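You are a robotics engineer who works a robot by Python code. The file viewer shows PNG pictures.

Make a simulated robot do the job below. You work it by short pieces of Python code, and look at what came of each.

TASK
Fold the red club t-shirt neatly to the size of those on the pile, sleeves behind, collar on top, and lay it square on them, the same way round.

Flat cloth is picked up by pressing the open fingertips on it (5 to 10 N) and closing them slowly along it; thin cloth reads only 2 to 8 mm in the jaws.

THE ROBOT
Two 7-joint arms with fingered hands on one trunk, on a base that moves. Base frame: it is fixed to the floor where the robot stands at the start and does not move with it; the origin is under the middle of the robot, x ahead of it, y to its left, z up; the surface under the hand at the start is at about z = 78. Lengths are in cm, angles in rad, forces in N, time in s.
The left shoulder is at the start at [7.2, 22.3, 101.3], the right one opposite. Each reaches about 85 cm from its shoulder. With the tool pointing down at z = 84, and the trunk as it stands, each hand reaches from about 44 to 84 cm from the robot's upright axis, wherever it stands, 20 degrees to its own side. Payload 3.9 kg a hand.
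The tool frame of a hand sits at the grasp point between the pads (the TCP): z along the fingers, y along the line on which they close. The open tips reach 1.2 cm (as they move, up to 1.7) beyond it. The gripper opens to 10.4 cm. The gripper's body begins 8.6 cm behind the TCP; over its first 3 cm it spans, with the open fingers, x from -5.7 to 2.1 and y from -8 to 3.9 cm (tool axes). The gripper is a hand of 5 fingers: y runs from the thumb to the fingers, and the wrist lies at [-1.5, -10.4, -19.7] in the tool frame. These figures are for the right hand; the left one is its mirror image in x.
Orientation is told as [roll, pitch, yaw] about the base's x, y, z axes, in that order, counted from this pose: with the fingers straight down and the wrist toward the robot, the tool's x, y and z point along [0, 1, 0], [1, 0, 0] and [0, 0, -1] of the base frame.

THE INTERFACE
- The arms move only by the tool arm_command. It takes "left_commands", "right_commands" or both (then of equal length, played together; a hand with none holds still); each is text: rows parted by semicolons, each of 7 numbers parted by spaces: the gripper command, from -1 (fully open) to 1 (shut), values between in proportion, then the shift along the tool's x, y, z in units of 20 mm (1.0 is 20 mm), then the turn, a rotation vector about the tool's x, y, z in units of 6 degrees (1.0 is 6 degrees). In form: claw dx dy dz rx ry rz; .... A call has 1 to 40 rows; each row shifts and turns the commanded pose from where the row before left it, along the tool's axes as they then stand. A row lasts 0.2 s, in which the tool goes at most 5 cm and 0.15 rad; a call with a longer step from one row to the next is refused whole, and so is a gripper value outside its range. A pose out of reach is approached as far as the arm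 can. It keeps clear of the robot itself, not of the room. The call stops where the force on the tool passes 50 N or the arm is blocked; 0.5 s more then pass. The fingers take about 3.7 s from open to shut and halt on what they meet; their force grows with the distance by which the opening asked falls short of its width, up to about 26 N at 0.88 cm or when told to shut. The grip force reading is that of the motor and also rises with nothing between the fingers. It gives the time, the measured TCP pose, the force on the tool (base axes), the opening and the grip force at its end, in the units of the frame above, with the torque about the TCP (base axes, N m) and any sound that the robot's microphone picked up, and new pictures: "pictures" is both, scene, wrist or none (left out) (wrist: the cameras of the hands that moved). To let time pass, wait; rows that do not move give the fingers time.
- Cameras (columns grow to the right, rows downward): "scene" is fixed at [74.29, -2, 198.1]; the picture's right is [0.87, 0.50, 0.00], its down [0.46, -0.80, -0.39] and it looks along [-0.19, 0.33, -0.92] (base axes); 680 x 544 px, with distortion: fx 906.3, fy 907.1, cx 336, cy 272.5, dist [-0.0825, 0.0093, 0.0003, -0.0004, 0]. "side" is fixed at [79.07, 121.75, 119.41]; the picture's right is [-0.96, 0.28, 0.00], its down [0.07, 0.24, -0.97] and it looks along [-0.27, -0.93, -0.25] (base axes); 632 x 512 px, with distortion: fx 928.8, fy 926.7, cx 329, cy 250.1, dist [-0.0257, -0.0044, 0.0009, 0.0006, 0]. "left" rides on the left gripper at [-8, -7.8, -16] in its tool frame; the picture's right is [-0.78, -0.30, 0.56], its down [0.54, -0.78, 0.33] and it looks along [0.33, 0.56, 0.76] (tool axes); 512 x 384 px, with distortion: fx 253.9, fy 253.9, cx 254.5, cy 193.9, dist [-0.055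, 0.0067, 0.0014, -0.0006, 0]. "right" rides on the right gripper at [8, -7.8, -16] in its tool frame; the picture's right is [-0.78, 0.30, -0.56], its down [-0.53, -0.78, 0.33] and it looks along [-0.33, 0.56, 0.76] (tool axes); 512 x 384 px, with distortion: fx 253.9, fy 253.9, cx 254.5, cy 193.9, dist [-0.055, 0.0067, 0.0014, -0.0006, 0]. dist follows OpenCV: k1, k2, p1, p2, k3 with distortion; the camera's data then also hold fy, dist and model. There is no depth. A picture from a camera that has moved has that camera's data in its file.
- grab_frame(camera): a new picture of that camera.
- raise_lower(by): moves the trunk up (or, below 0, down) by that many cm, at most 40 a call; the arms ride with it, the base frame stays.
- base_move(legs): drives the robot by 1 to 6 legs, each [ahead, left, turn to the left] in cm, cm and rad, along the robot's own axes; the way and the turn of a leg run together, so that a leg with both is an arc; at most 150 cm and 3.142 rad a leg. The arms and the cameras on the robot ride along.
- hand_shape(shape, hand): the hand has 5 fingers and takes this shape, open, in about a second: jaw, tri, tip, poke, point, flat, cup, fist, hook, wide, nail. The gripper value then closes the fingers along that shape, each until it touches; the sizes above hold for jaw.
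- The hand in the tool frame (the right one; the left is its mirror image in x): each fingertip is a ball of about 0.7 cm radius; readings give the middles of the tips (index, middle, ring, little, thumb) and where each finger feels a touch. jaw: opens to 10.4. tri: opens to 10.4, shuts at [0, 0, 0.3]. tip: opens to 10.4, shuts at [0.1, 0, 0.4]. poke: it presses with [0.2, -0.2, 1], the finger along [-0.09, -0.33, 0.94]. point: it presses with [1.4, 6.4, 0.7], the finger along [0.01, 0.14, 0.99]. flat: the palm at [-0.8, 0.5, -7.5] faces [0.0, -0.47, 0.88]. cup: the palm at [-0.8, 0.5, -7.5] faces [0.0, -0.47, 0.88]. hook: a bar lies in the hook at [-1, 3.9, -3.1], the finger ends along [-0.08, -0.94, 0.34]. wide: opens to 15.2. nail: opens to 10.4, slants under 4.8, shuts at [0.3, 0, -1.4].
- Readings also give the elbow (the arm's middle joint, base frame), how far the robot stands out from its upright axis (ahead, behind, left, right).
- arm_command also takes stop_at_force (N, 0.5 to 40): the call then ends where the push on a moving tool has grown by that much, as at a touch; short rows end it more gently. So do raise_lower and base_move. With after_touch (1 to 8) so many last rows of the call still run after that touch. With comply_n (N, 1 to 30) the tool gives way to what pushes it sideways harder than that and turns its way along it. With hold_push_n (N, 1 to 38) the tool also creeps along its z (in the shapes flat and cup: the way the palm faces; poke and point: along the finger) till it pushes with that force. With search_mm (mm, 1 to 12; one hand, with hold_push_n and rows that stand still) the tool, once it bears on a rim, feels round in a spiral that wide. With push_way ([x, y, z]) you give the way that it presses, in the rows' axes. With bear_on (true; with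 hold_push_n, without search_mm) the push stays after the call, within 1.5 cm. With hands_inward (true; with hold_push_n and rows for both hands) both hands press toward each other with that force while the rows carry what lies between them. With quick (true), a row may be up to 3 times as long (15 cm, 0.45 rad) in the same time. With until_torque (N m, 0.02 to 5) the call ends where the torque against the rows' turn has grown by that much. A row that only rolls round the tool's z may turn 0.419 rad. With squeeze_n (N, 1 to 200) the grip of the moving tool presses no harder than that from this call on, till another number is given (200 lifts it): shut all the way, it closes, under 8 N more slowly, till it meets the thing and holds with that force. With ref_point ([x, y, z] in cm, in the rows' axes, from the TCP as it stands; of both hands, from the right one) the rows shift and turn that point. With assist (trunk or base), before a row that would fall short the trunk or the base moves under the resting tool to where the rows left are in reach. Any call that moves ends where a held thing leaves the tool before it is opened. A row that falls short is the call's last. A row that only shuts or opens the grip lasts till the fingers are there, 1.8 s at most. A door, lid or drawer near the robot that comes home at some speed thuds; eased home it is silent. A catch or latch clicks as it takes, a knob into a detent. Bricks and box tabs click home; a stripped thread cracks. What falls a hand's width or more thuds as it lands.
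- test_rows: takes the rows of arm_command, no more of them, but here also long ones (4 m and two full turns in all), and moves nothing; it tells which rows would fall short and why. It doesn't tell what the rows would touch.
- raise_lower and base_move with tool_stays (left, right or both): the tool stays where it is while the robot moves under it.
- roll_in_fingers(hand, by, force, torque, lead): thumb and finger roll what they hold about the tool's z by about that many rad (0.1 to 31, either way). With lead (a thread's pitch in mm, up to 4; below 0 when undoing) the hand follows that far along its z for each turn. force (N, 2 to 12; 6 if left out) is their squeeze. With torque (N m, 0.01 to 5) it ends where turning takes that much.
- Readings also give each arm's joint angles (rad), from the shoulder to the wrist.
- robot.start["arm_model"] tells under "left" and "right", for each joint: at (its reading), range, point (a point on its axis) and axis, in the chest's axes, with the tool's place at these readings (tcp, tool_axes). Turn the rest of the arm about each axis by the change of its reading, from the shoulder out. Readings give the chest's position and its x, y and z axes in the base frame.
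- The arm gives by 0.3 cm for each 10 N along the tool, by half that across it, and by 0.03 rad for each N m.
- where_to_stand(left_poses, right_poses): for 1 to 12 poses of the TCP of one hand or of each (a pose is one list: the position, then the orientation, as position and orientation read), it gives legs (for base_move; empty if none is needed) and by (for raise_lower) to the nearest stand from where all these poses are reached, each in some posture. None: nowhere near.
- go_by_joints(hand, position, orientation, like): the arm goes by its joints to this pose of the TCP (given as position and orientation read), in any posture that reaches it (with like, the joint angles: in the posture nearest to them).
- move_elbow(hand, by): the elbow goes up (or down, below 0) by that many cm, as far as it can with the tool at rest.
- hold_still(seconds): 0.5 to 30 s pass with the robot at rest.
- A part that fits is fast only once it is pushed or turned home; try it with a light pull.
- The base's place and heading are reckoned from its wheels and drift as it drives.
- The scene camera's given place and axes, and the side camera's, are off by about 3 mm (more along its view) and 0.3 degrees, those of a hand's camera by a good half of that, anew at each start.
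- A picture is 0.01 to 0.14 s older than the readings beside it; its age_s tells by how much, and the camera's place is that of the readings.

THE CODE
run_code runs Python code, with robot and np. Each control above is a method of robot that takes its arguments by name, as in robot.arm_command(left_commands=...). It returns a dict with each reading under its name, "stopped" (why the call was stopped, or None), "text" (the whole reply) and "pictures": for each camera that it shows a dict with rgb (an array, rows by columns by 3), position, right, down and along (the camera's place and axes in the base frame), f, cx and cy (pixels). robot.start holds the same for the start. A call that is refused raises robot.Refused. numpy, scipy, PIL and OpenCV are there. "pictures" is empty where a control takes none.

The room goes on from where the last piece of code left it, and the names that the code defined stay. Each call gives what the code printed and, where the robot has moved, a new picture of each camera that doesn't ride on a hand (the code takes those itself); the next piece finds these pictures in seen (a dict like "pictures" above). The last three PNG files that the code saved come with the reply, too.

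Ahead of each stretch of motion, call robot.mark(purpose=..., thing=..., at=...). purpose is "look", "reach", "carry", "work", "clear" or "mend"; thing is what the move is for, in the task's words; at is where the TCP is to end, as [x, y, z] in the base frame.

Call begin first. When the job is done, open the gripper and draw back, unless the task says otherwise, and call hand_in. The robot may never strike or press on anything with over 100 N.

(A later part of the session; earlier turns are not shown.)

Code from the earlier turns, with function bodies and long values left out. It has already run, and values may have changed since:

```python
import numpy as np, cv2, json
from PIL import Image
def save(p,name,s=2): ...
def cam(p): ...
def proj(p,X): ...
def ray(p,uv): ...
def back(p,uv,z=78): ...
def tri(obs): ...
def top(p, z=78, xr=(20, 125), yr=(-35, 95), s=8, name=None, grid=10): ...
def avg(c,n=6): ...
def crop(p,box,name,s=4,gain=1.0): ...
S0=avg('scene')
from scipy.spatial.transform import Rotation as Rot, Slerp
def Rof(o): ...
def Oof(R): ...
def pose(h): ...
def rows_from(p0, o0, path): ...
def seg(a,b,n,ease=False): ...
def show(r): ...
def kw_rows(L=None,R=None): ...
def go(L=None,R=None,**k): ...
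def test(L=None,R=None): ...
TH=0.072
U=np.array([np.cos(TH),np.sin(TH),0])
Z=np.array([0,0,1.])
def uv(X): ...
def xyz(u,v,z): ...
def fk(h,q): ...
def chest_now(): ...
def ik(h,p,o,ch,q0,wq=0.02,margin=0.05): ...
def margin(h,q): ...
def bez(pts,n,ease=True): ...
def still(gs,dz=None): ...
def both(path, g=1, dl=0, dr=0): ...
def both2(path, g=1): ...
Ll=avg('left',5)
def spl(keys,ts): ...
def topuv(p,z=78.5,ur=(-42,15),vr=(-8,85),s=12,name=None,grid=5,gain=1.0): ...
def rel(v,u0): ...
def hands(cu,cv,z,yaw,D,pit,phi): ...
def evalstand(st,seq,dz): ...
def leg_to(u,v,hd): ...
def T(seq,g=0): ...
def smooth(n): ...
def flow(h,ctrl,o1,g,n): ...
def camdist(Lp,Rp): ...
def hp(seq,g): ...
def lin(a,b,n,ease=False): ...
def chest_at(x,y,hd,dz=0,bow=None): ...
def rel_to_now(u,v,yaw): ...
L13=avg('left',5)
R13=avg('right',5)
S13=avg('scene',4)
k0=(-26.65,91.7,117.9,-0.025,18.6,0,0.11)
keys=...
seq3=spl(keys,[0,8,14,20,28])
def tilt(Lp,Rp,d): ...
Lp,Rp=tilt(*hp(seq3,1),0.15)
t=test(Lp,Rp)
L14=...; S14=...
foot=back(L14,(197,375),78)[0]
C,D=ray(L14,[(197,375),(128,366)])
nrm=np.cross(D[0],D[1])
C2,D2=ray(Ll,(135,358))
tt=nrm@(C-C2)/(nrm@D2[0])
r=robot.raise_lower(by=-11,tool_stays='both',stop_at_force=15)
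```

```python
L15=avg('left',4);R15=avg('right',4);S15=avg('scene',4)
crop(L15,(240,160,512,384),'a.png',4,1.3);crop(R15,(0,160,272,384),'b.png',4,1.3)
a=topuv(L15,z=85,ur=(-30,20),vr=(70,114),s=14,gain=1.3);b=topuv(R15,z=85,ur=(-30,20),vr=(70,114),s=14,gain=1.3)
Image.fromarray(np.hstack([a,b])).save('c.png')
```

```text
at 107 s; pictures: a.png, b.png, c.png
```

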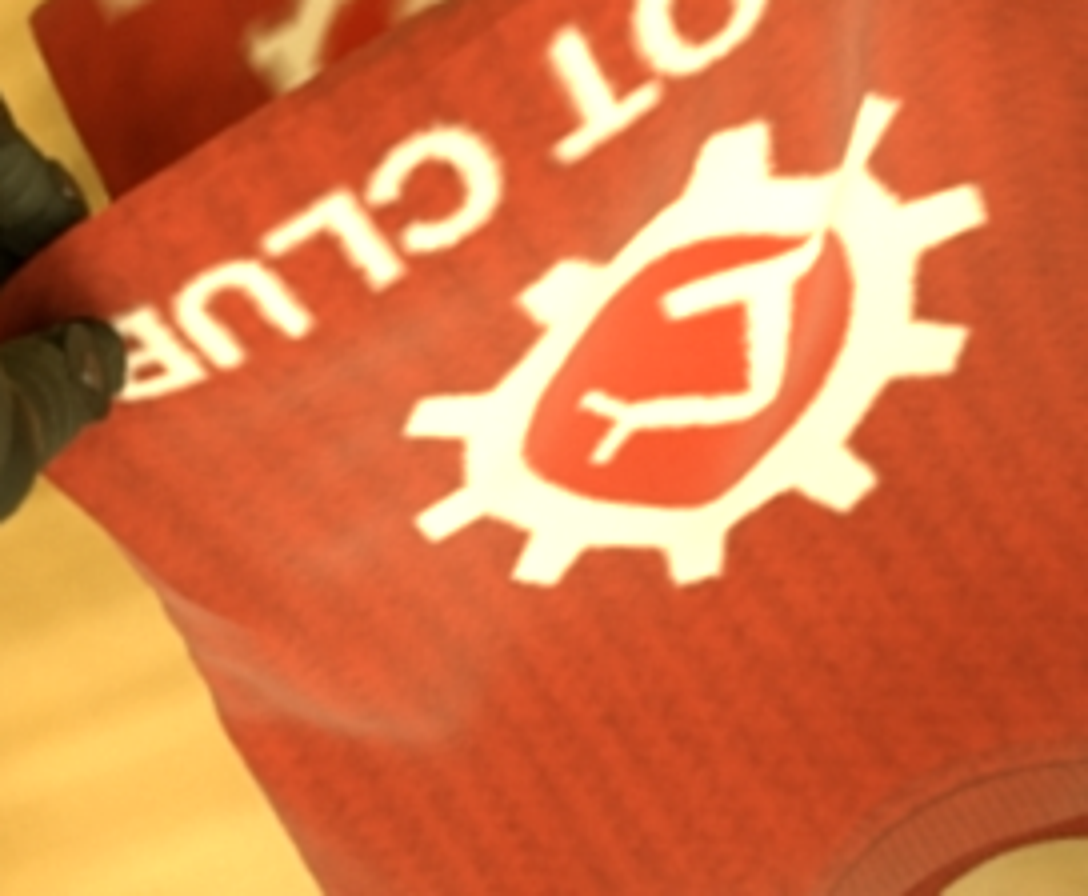

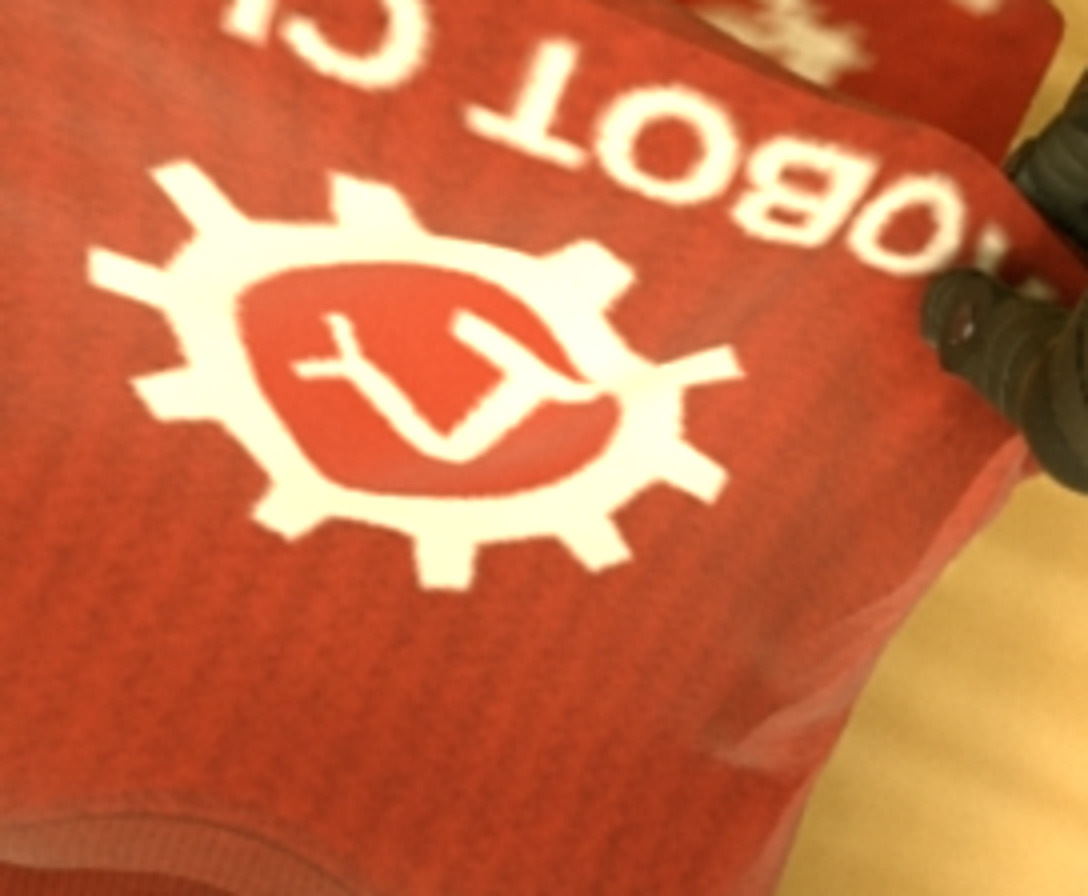

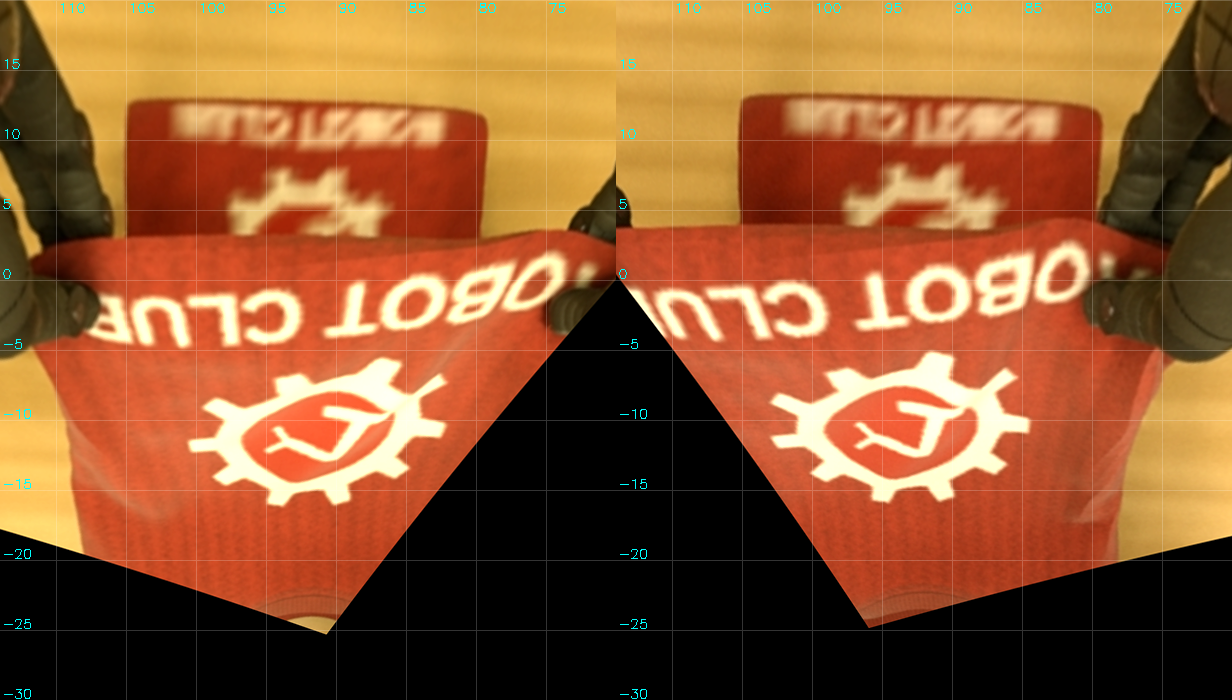

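```python
keys=[(-7,93.0,101.85,-0.027,18.55,0.1,0.11),(1.8,92.8,94.5,-0.022,18.6,0.22,0.11),(10.0,92.5,86.6,-0.018,18.6,0.4,0.11)]
seq4=spl(keys,[0,10,20])
Lp,Rp=hp(seq4,1);t=test(Lp,Rp)
T([keys[-1],(11.8,92.5,85.4,-0.018,18.6,0.45,0.11),(13.5,92.5,85.6,-0.018,18.6,0.3,0.11),(15,92.5,88,-0.018,18.6,0.15,0.11)],1)
if 'every row' in t['text']:
    robot.mark(purpose='carry',thing='red club t-shirt',at=[float(x) for x in hands(11.5,92.5,85.5,-0.02,18.6,0.3,0.11)[1][0]])
    r=go(Lp,Rp);print([l for l in r['text'].split('\n') if 'reach' in l or 'joint' in l or 'elbow' in l])
    L16=avg('left',3);R16=avg('right',3);S16=avg('scene',3);save(L16,'a.png');save(R16,'b.png');crop(S16,(380,0,680,200),'c.png',4,1.5)
```

```text
every row is in reach
left fingertips at the last pose, as now bent (base frame): [[75.9, 101.2, 85.6], [75.7, 102.6, 85.5], [75.2, 104.4, 85.8], [75.5, 106.0, 86.9], [74.3, 101.7, 86.6]]
right fingertips at the last pose, as now bent (base frame): [[77.0, 83.6, 85.5], [76.6, 82.1, 85.8], [76.4, 80.5, 85.9], [77.1, 78.8, 86.9], [75.6, 83.7, 86.6]]
['every row is in reach']
t 111.0 stopped: None
left [74.9, 101.53, 86.49] [-0.108, 0.4, 0.058] F [-0.8, 0.2, 0.3] w 0.24 gf 25.8
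right [75.9, 83.12, 86.53] [0.113, 0.398, 0.061] F [-1.5, 0.2, 0.5] w 0.48 gf 26.5
['left_joint angles: [1.761, 0.234, -1.262, 0.723, 1.321, -1.501, 0.426]', 'left_elbow: [43.4, 112.3, 103.3]', 'right_joint angles: [1.904, 0.18, -1.66, 0.845, -1.534, 1.363, -2.327]', 'right_elbow: [51.4, 58.7, 107.2]', "left joints allow a turn about the tool's z of: [0.524, -0.698]", "right joints allow a turn about the tool's z of: [0.524, -0.524]"]
at 111 s; pictures: scene, side, a.png, b.png, c.png
```

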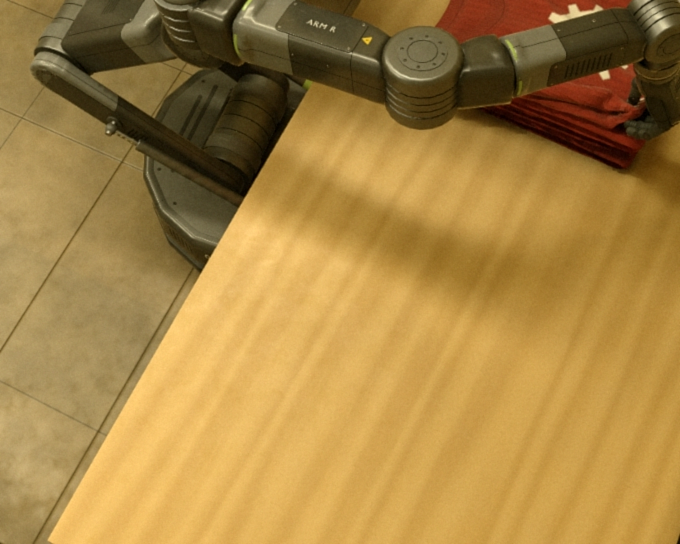

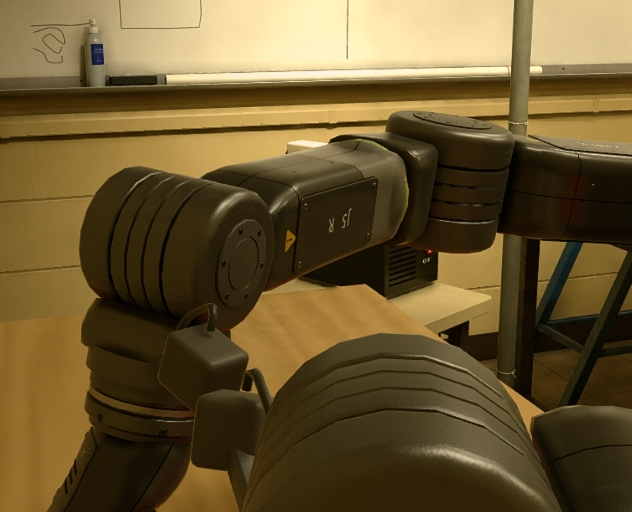

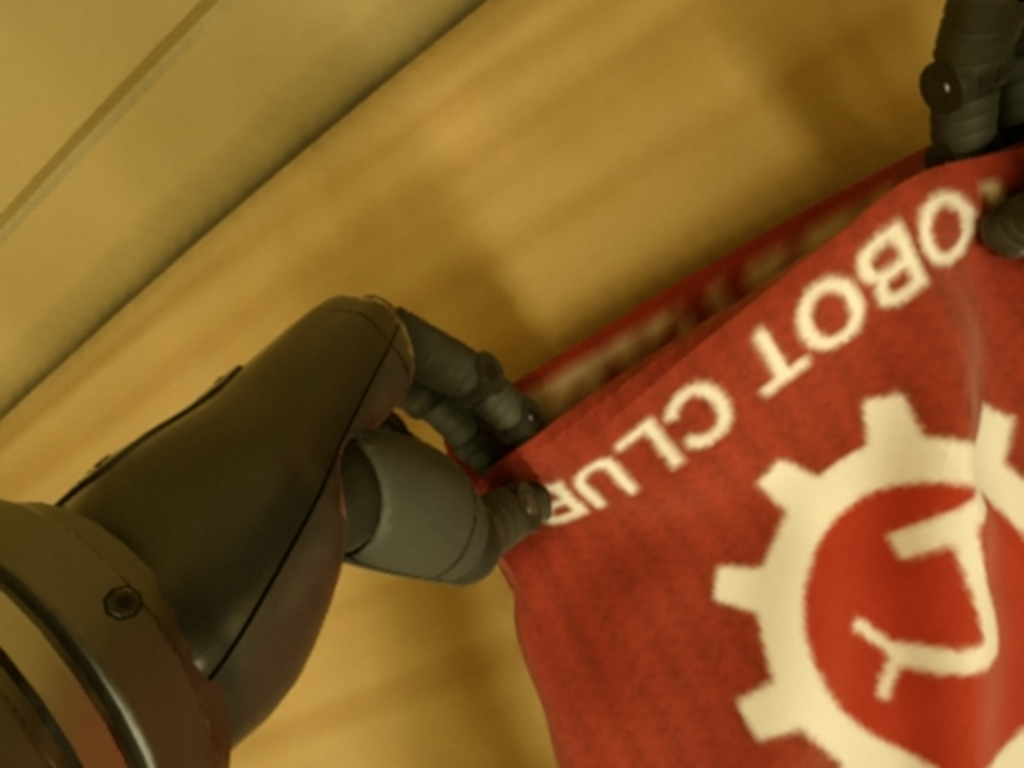

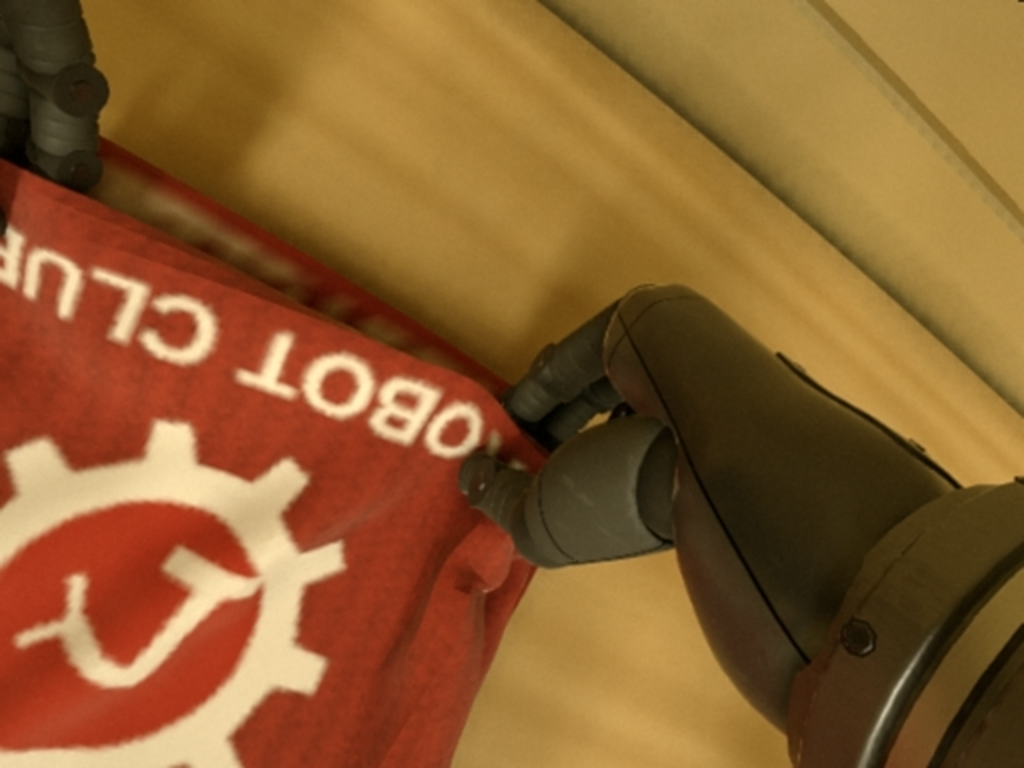

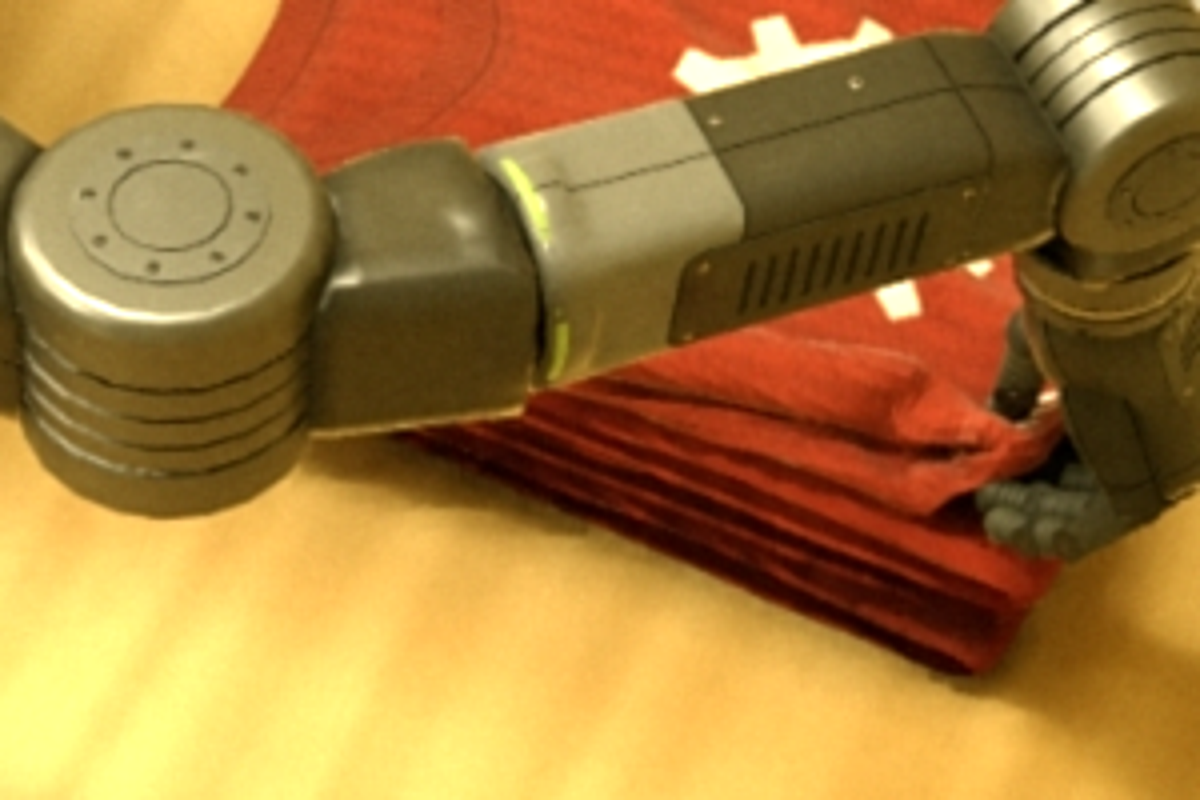

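```python
S16=avg('scene',5)
a=topuv(S16,z=85,ur=(-28,18),vr=(72,110),s=16,gain=1.4);b=topuv(S0,z=83,ur=(-28,18),vr=(72,110),s=16,gain=1.4)
Image.fromarray(np.hstack([a,b])).save('a.png')
a=topuv(L16,z=85.5,ur=(-12,20),vr=(72,112),s=16,gain=1.3);b=topuv(R16,z=85.5,ur=(-12,20),vr=(72,112),s=16,gain=1.3)
Image.fromarray(np.hstack([a,b])).save('b.png')
print(r['left_fingertips'],r['right_fingertips'])
for nm,obs in [('T',[(L16,(382,197)),(R16,(119,189))]),('tooth',[(L16,(441,199)),(R16,(148,233))]),('claw',[(L16,(442,348)),(R16,(9,321))])]:
    X,e=tri(obs);print(nm,uv(X),np.round(e,2))
```

```text
[[-1.1, 0.99, 0.42], [0.97, 1.13, 0.45], [2.79, 0.57, 0.05], [4.32, 0.5, -1.22], [-0.17, -0.68, 0.24]] [[0.38, 1.5, 0.49], [-1.12, 0.95, 0.32], [-2.71, 0.66, 0.07], [-4.31, 0.77, -1.2], [0.73, -0.32, 0.1]]
T [ 8.94 92.98 87.6 ] [0.06 0.06]
tooth [ 7.21 90.12 87.33] [0.13 0.13]
claw [-0.74 94.58 86.96] [0.07 0.07]
at 111 s; pictures: a.png, b.png
```

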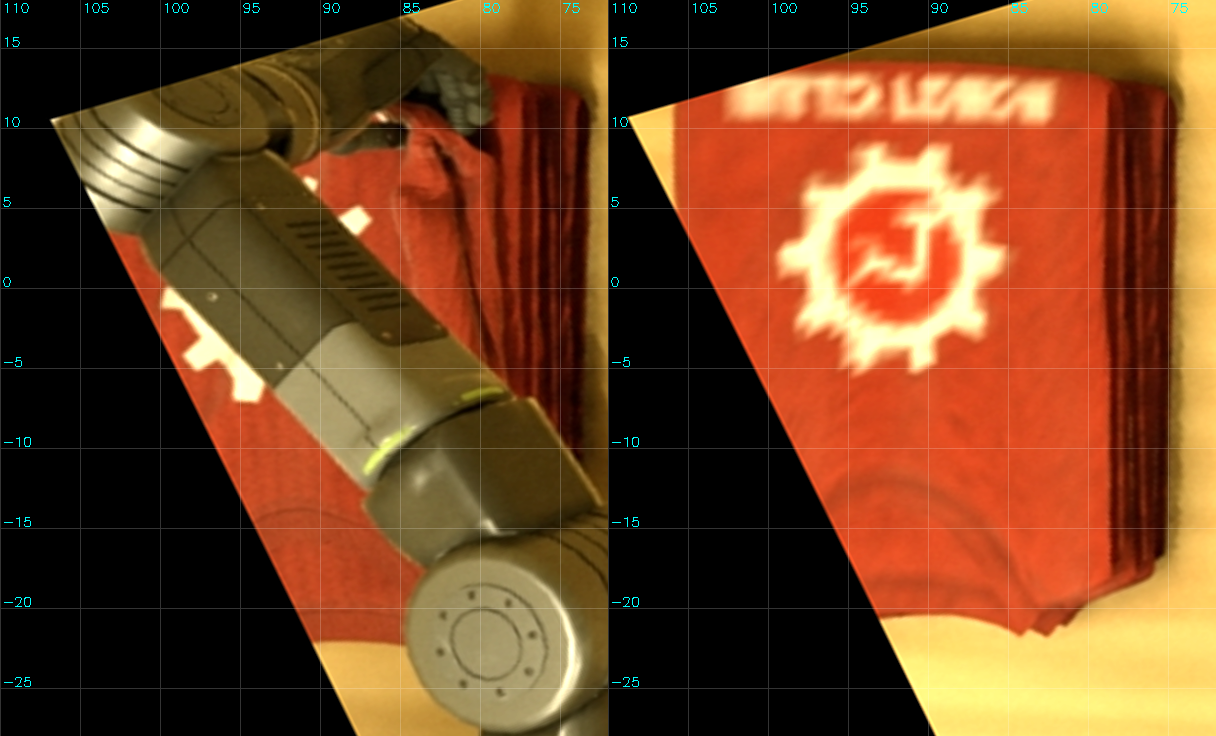

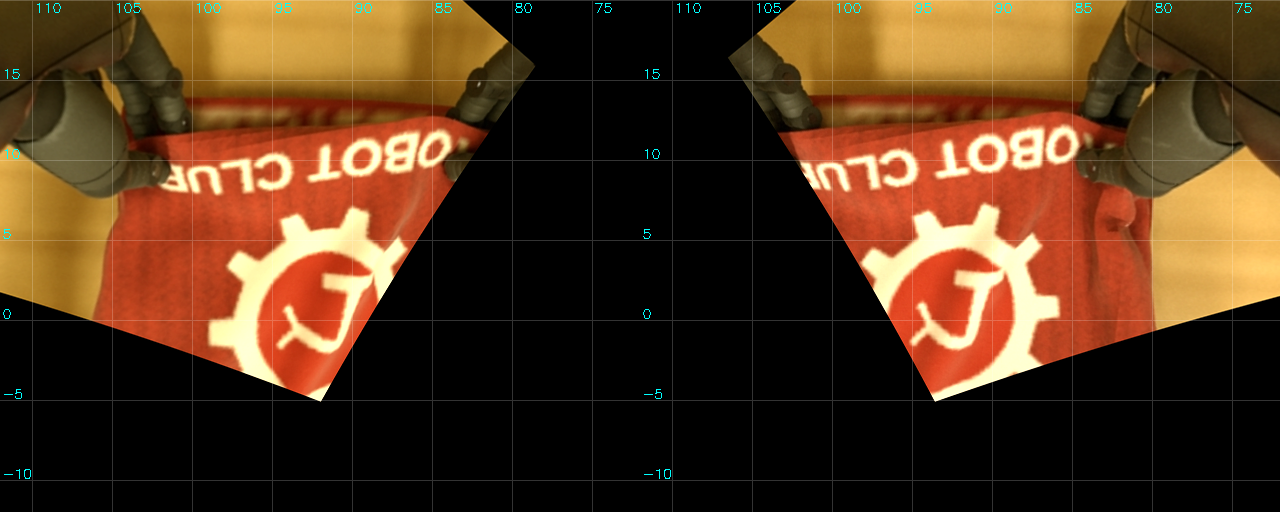

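```python
pl,ol=pose('left');pr,orr=pose('right')
Lp=seg((pl,ol,1),(pl+U*2.7-Z*0.5,ol,1),6,True);Rp=seg((pr,orr,1),(pr+U*1.6-Z*0.5,orr,1),6,True)
t=test(Lp,Rp)
if 'every row' in t['text']:
    robot.mark(purpose='carry',thing='red club t-shirt',at=[float(x) for x in Rp[-1][0]])
    r=go(Lp,Rp)
    L17=avg('left',3);R17=avg('right',3);S17=avg('scene',4)
    a=topuv(S17,z=85,ur=(-28,18),vr=(72,110),s=16,gain=1.4);b=topuv(S0,z=83,ur=(-28,18),vr=(72,110),s=16,gain=1.4)
    Image.fromarray(np.hstack([a,b])).save('a.png');save(L17,'b.png');save(R17,'c.png')
```

```text
every row is in reach
left fingertips at the last pose, as now bent (base frame): [[78.4, 100.7, 85.3], [78.3, 102.8, 85.0], [77.8, 104.6, 85.4], [78.0, 106.2, 86.4], [76.8, 101.6, 86.1]]
right fingertips at the last pose, as now bent (base frame): [[78.6, 83.8, 85.0], [78.2, 82.2, 85.3], [78.0, 80.6, 85.4], [78.7, 78.9, 86.4], [77.1, 83.9, 86.1]]
t 112.9 stopped: None
left [77.51, 101.75, 86.14] [-0.108, 0.405, 0.056] F [-2.5, -0.2, 4.3] w 0.23 gf 25.9
right [77.51, 83.23, 86.05] [0.115, 0.398, 0.061] F [-1.3, 0.0, 1.2] w 0.48 gf 26.4
at 113 s; pictures: scene, side, a.png, b.png, c.png
```

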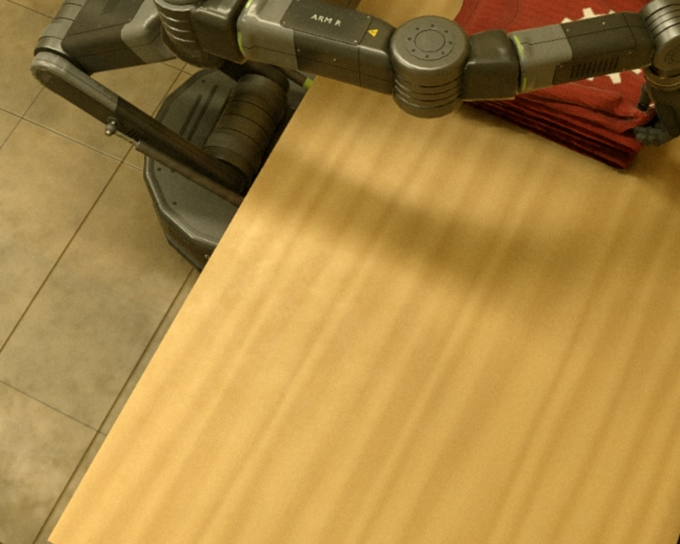

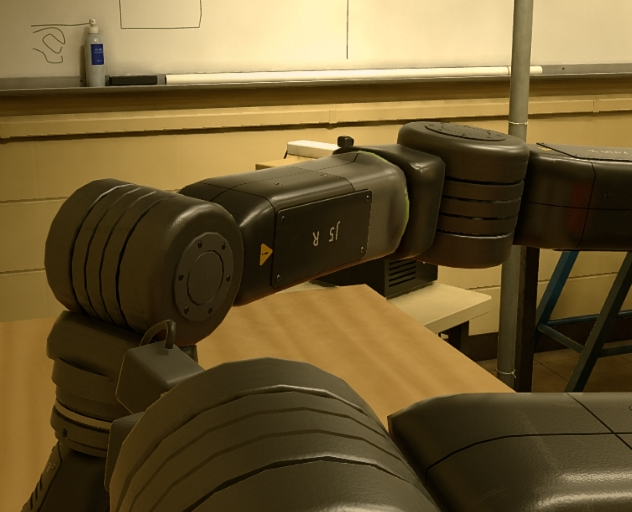

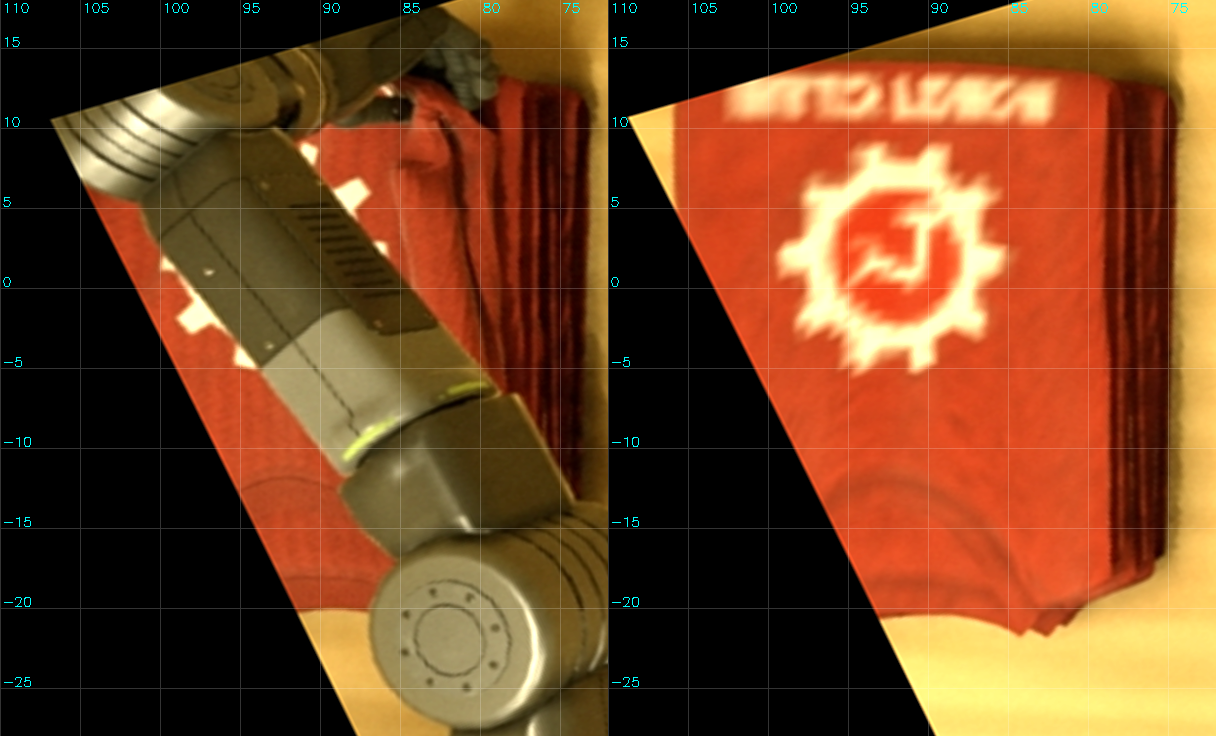

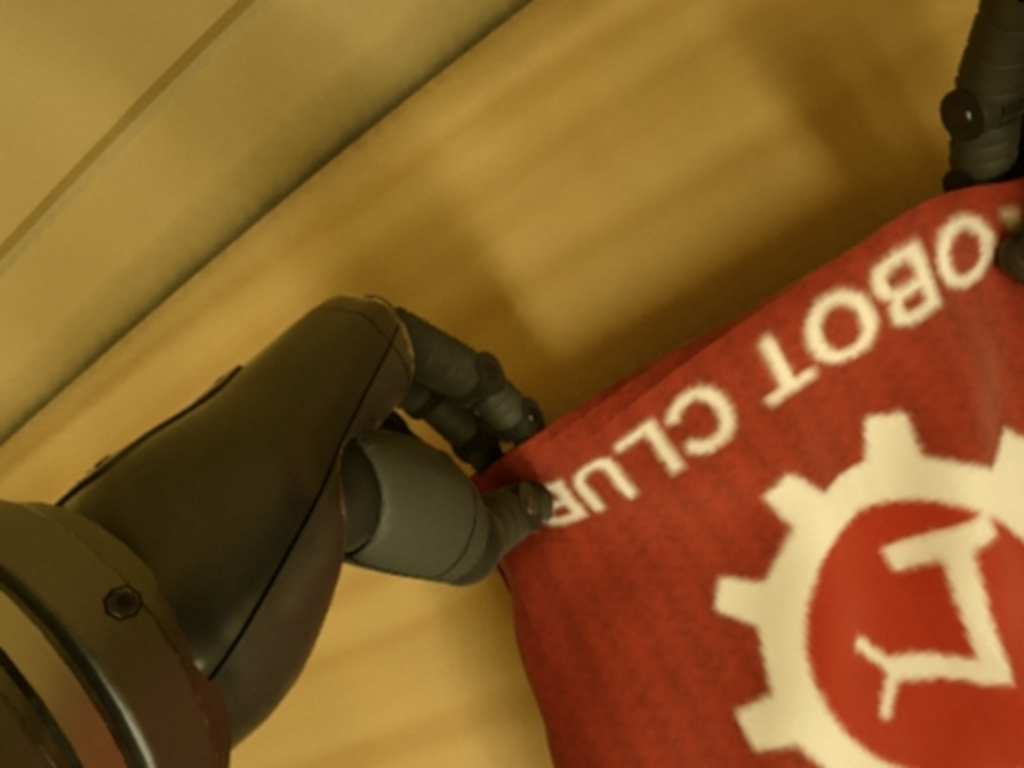

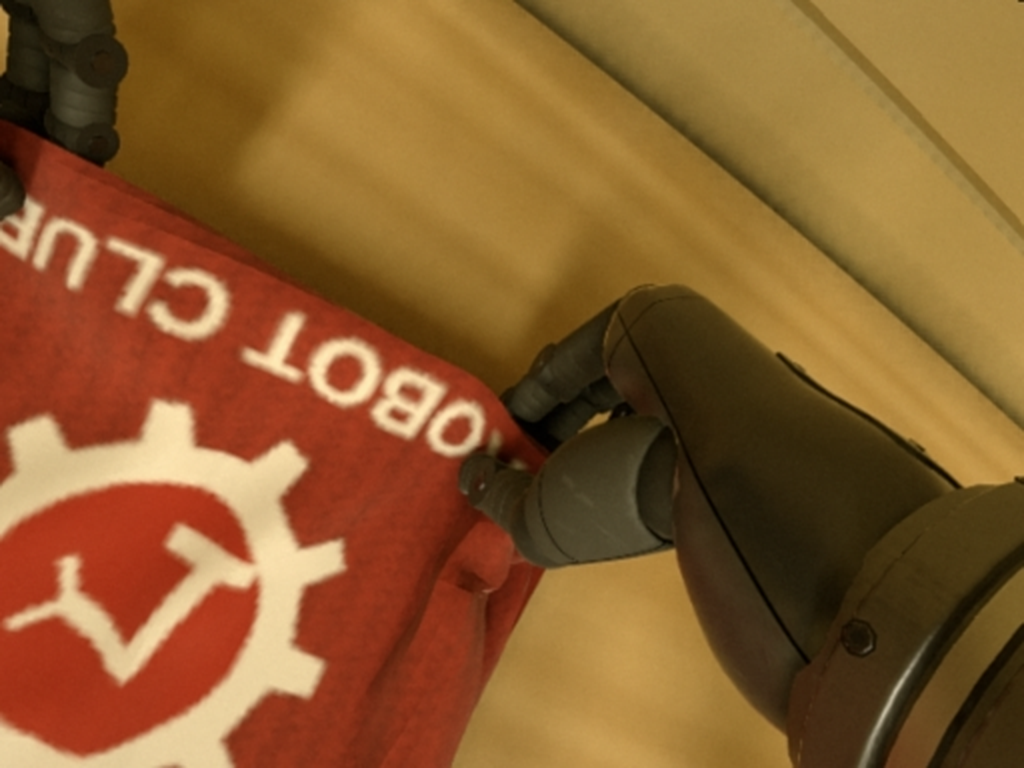

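```python
pl,ol=pose('left');pr,orr=pose('right')
g4=1-2*4.0/10.4
def release(p,o,sg):
    o1=np.array([o[0],0.3,o[2]]);p1=p+U*1.4+Z*1.0
    o2=np.array([o[0],0.2,o[2]]);p2=p1+U*0.3+Z*5
    pe=xyz(-20,92.4+sg*12,110)
    A=seg((p,o,1),(p1,o1,g4),7)+seg((p1,o1,g4),(p2,o2,g4),4)
    sl=Slerp([0,1],Rot.from_matrix([Rof(o2),Rof([o[0],0,TH])]))
    ts=np.sin(np.linspace(0,np.pi/2,17)[1:])
    B=[((1-t)**2*p2+2*t*(1-t)*(p2+Z*12-U*2)+t*t*pe,Oof(sl(t).as_matrix()),g4+(-0.3-g4)*t) for t in ts]
    return A+B
Lp=release(pl,ol,1);Rp=release(pr,orr,-1)
print(max(np.linalg.norm(a[0]-b[0]) for a,b in zip(Lp[:-1],Lp[1:])))
t=test(Lp,Rp)
if 'every row' in t['text']:
    robot.mark(purpose='clear',thing='red club t-shirt',at=[float(x) for x in Rp[-1][0]])
    r=go(Lp,Rp);print([l for l in r['text'].split('\n') if 'reach' in l or 'elbow' in l])
    L18=avg('left',5);R18=avg('right',5);S18=avg('scene',5)
    crop(S18,(380,0,680,200),'a.png',4,1.5);save(L18,'b.png');save(R18,'c.png')
```

```text
3.472044572098477
every row is in reach
left fingertips at the last pose, as now bent (base frame): [[45.7, 100.9, 109.5], [45.5, 102.9, 109.2], [45.0, 104.7, 109.4], [44.8, 106.3, 110.5], [43.8, 101.7, 109.6]]
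right fingertips at the last pose, as now bent (base frame): [[47.7, 78.7, 109.6], [47.3, 77.1, 109.7], [47.1, 75.5, 109.7], [47.4, 73.8, 110.8], [45.9, 78.8, 110.1]]
t 118.8 stopped: None
left [44.6, 101.94, 109.84] [-0.112, -0.002, 0.075] F [-0.3, 0.3, -0.2] w 6.65 gf 0.1
right [46.28, 78.1, 110.12] [0.113, 0.005, 0.068] F [-0.4, 0.1, 0.0] w 6.9 gf 0.0
['left_elbow: [26.5, 129.5, 113.5]', 'right_elbow: [40.5, 44.2, 123.7]']
at 119 s; pictures: scene, side, a.png, b.png, c.png
```

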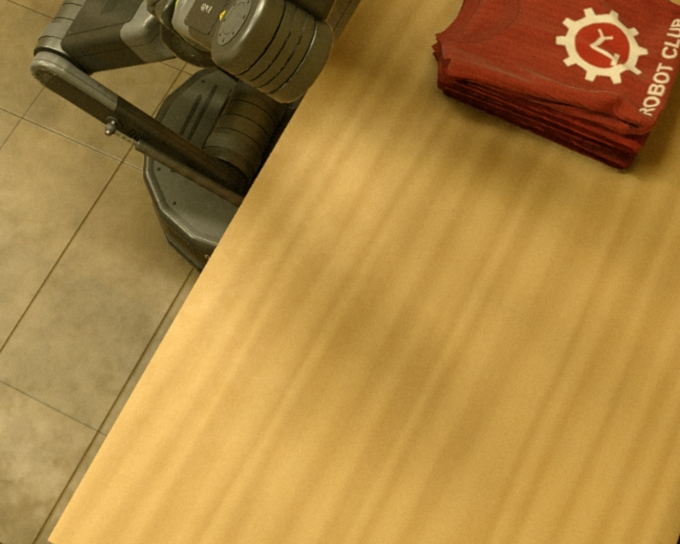

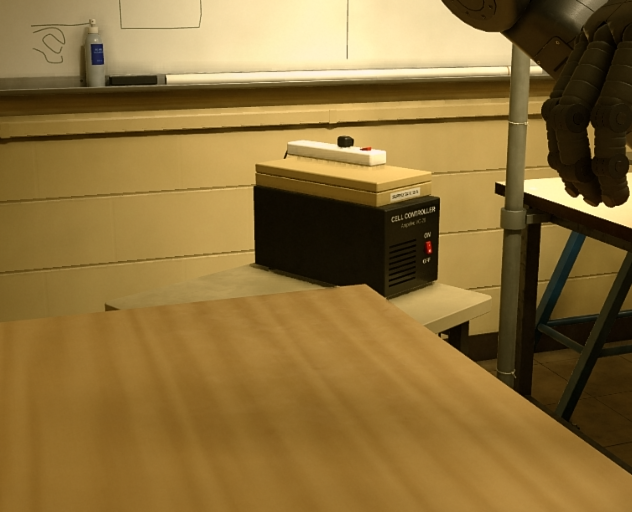

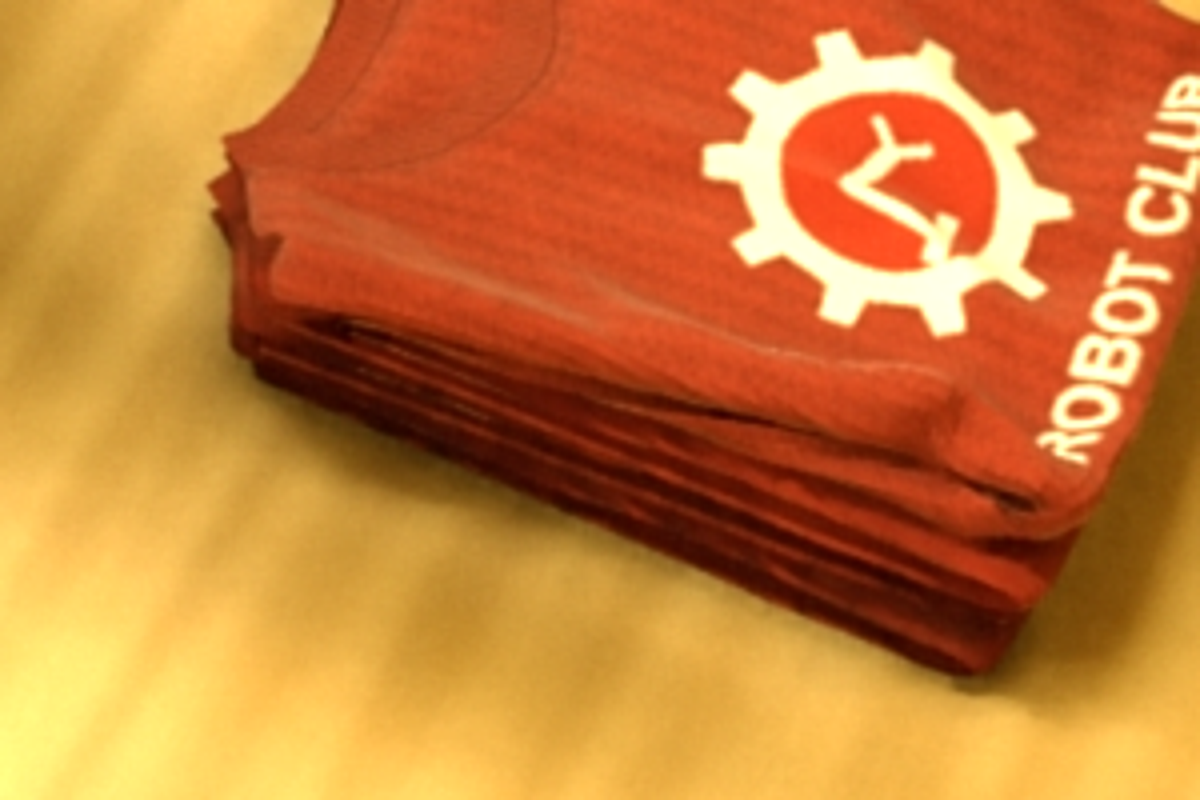

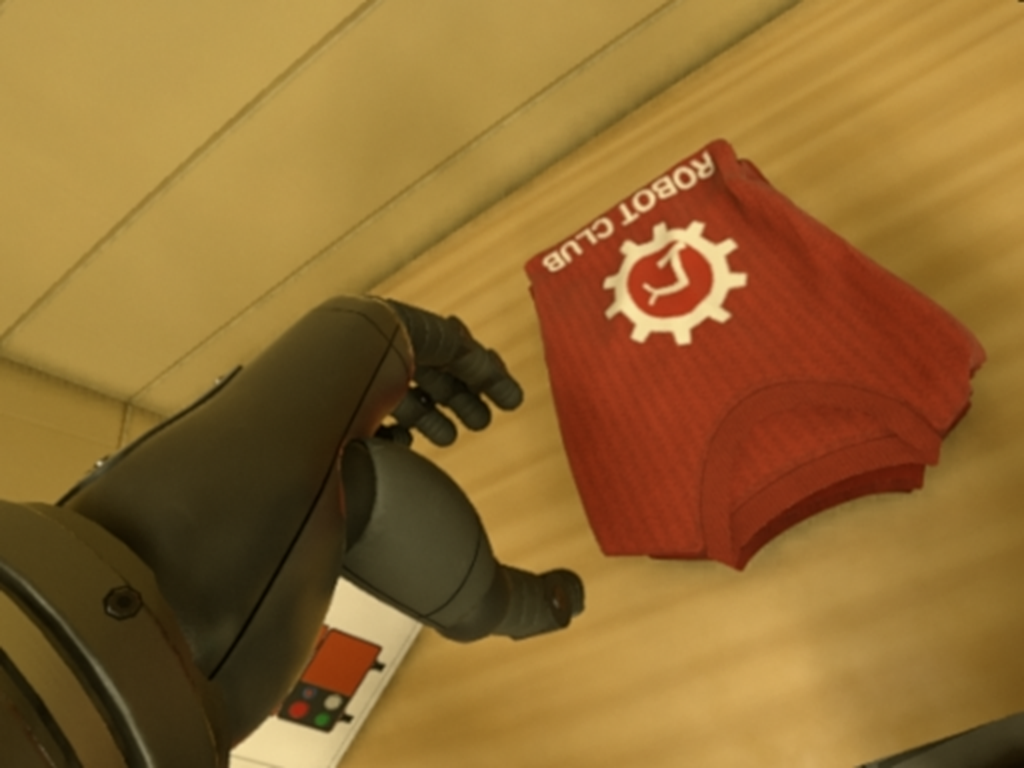

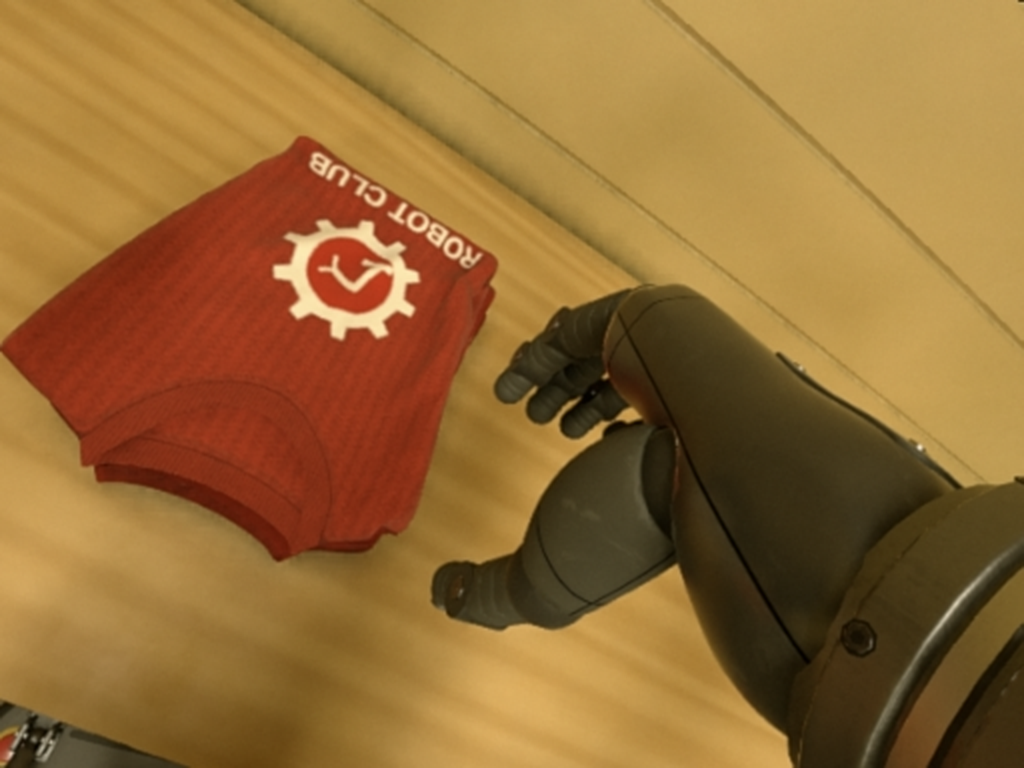

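```python
for nm,obs in [('collarR',[(L18,(469,232)),(R18,(143,278)),(S18,(435.7,34.5))]),('collarL',[(L18,(370,285)),(R18,(41,232))]),('shoulderL',[(L18,(302,277)),(R18,(1,174))]),('shoulderR',[(L18,(493,178)),(R18,(200,266)),(S18,(448,72))]),('farL',[(L18,(263,133)),(R18,(150,68))]),('farR',[(L18,(361,69)),(R18,(248,131)),(S18,(651,128))]),('elbow',[(L18,(342,142)),(R18,(172,144)),(S18,(590.5,46))]),('toothR',[(L18,(373,139)),(R18,(190,167)),(S18,(565.5,63))]),('toothL',[(L18,(319,171)),(R18,(148,157)),(S18,(565,20))])]:
    X,e=tri(obs);print(nm,uv(X),np.round(e,2))
def outline(im,ur,vr,s):
    P_=np.array([(13.3,78.8),(14.2,92),(14.2,106),(-18,106.4),(-21.7,100),(-20.4,92.3),(-21.7,84.3),(-18,78.7)])
    q=np.c_[(vr[1]-P_[:,1])*s,(ur[1]-P_[:,0])*s].astype(np.int32);cv2.polylines(im,[q],True,(0,255,0),1);return im
ur=(-28,20);vr=(72,112)
ims=[outline(topuv(p,z=86,ur=ur,vr=vr,s=16,gain=1.4),ur,vr,16) for p in (L18,R18)]
Image.fromarray(np.hstack(ims)).save('a.png')
crop(L18,(250,55,510,300),'b.png',4,1.4);crop(R18,(0,55,260,300),'c.png',4,1.4)
```

```text
collarR [-21.74  84.65  83.62] [0.38 0.54 0.24]
collarL [-22.61  99.63  86.93] [0.38 0.38]
shoulderL [-18.03 108.16  87.13] [0.08 0.08]
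shoulderR [-16.95  77.82  85.22] [0.16 0.35 0.27]
farL [ 11.59 103.66  88.76] [0.22 0.22]
farR [13.37 80.56 87.08] [0.23 0.38 0.16]
elbow [ 0.87 91.84 85.78] [0.36 0.71 0.52]
toothR [-1.57 87.11 85.57] [0.21 0.54 0.36]
toothL [-3.32 95.91 85.11] [2.43 1.18 1.56]
at 119 s; pictures: a.png, b.png, c.png
```

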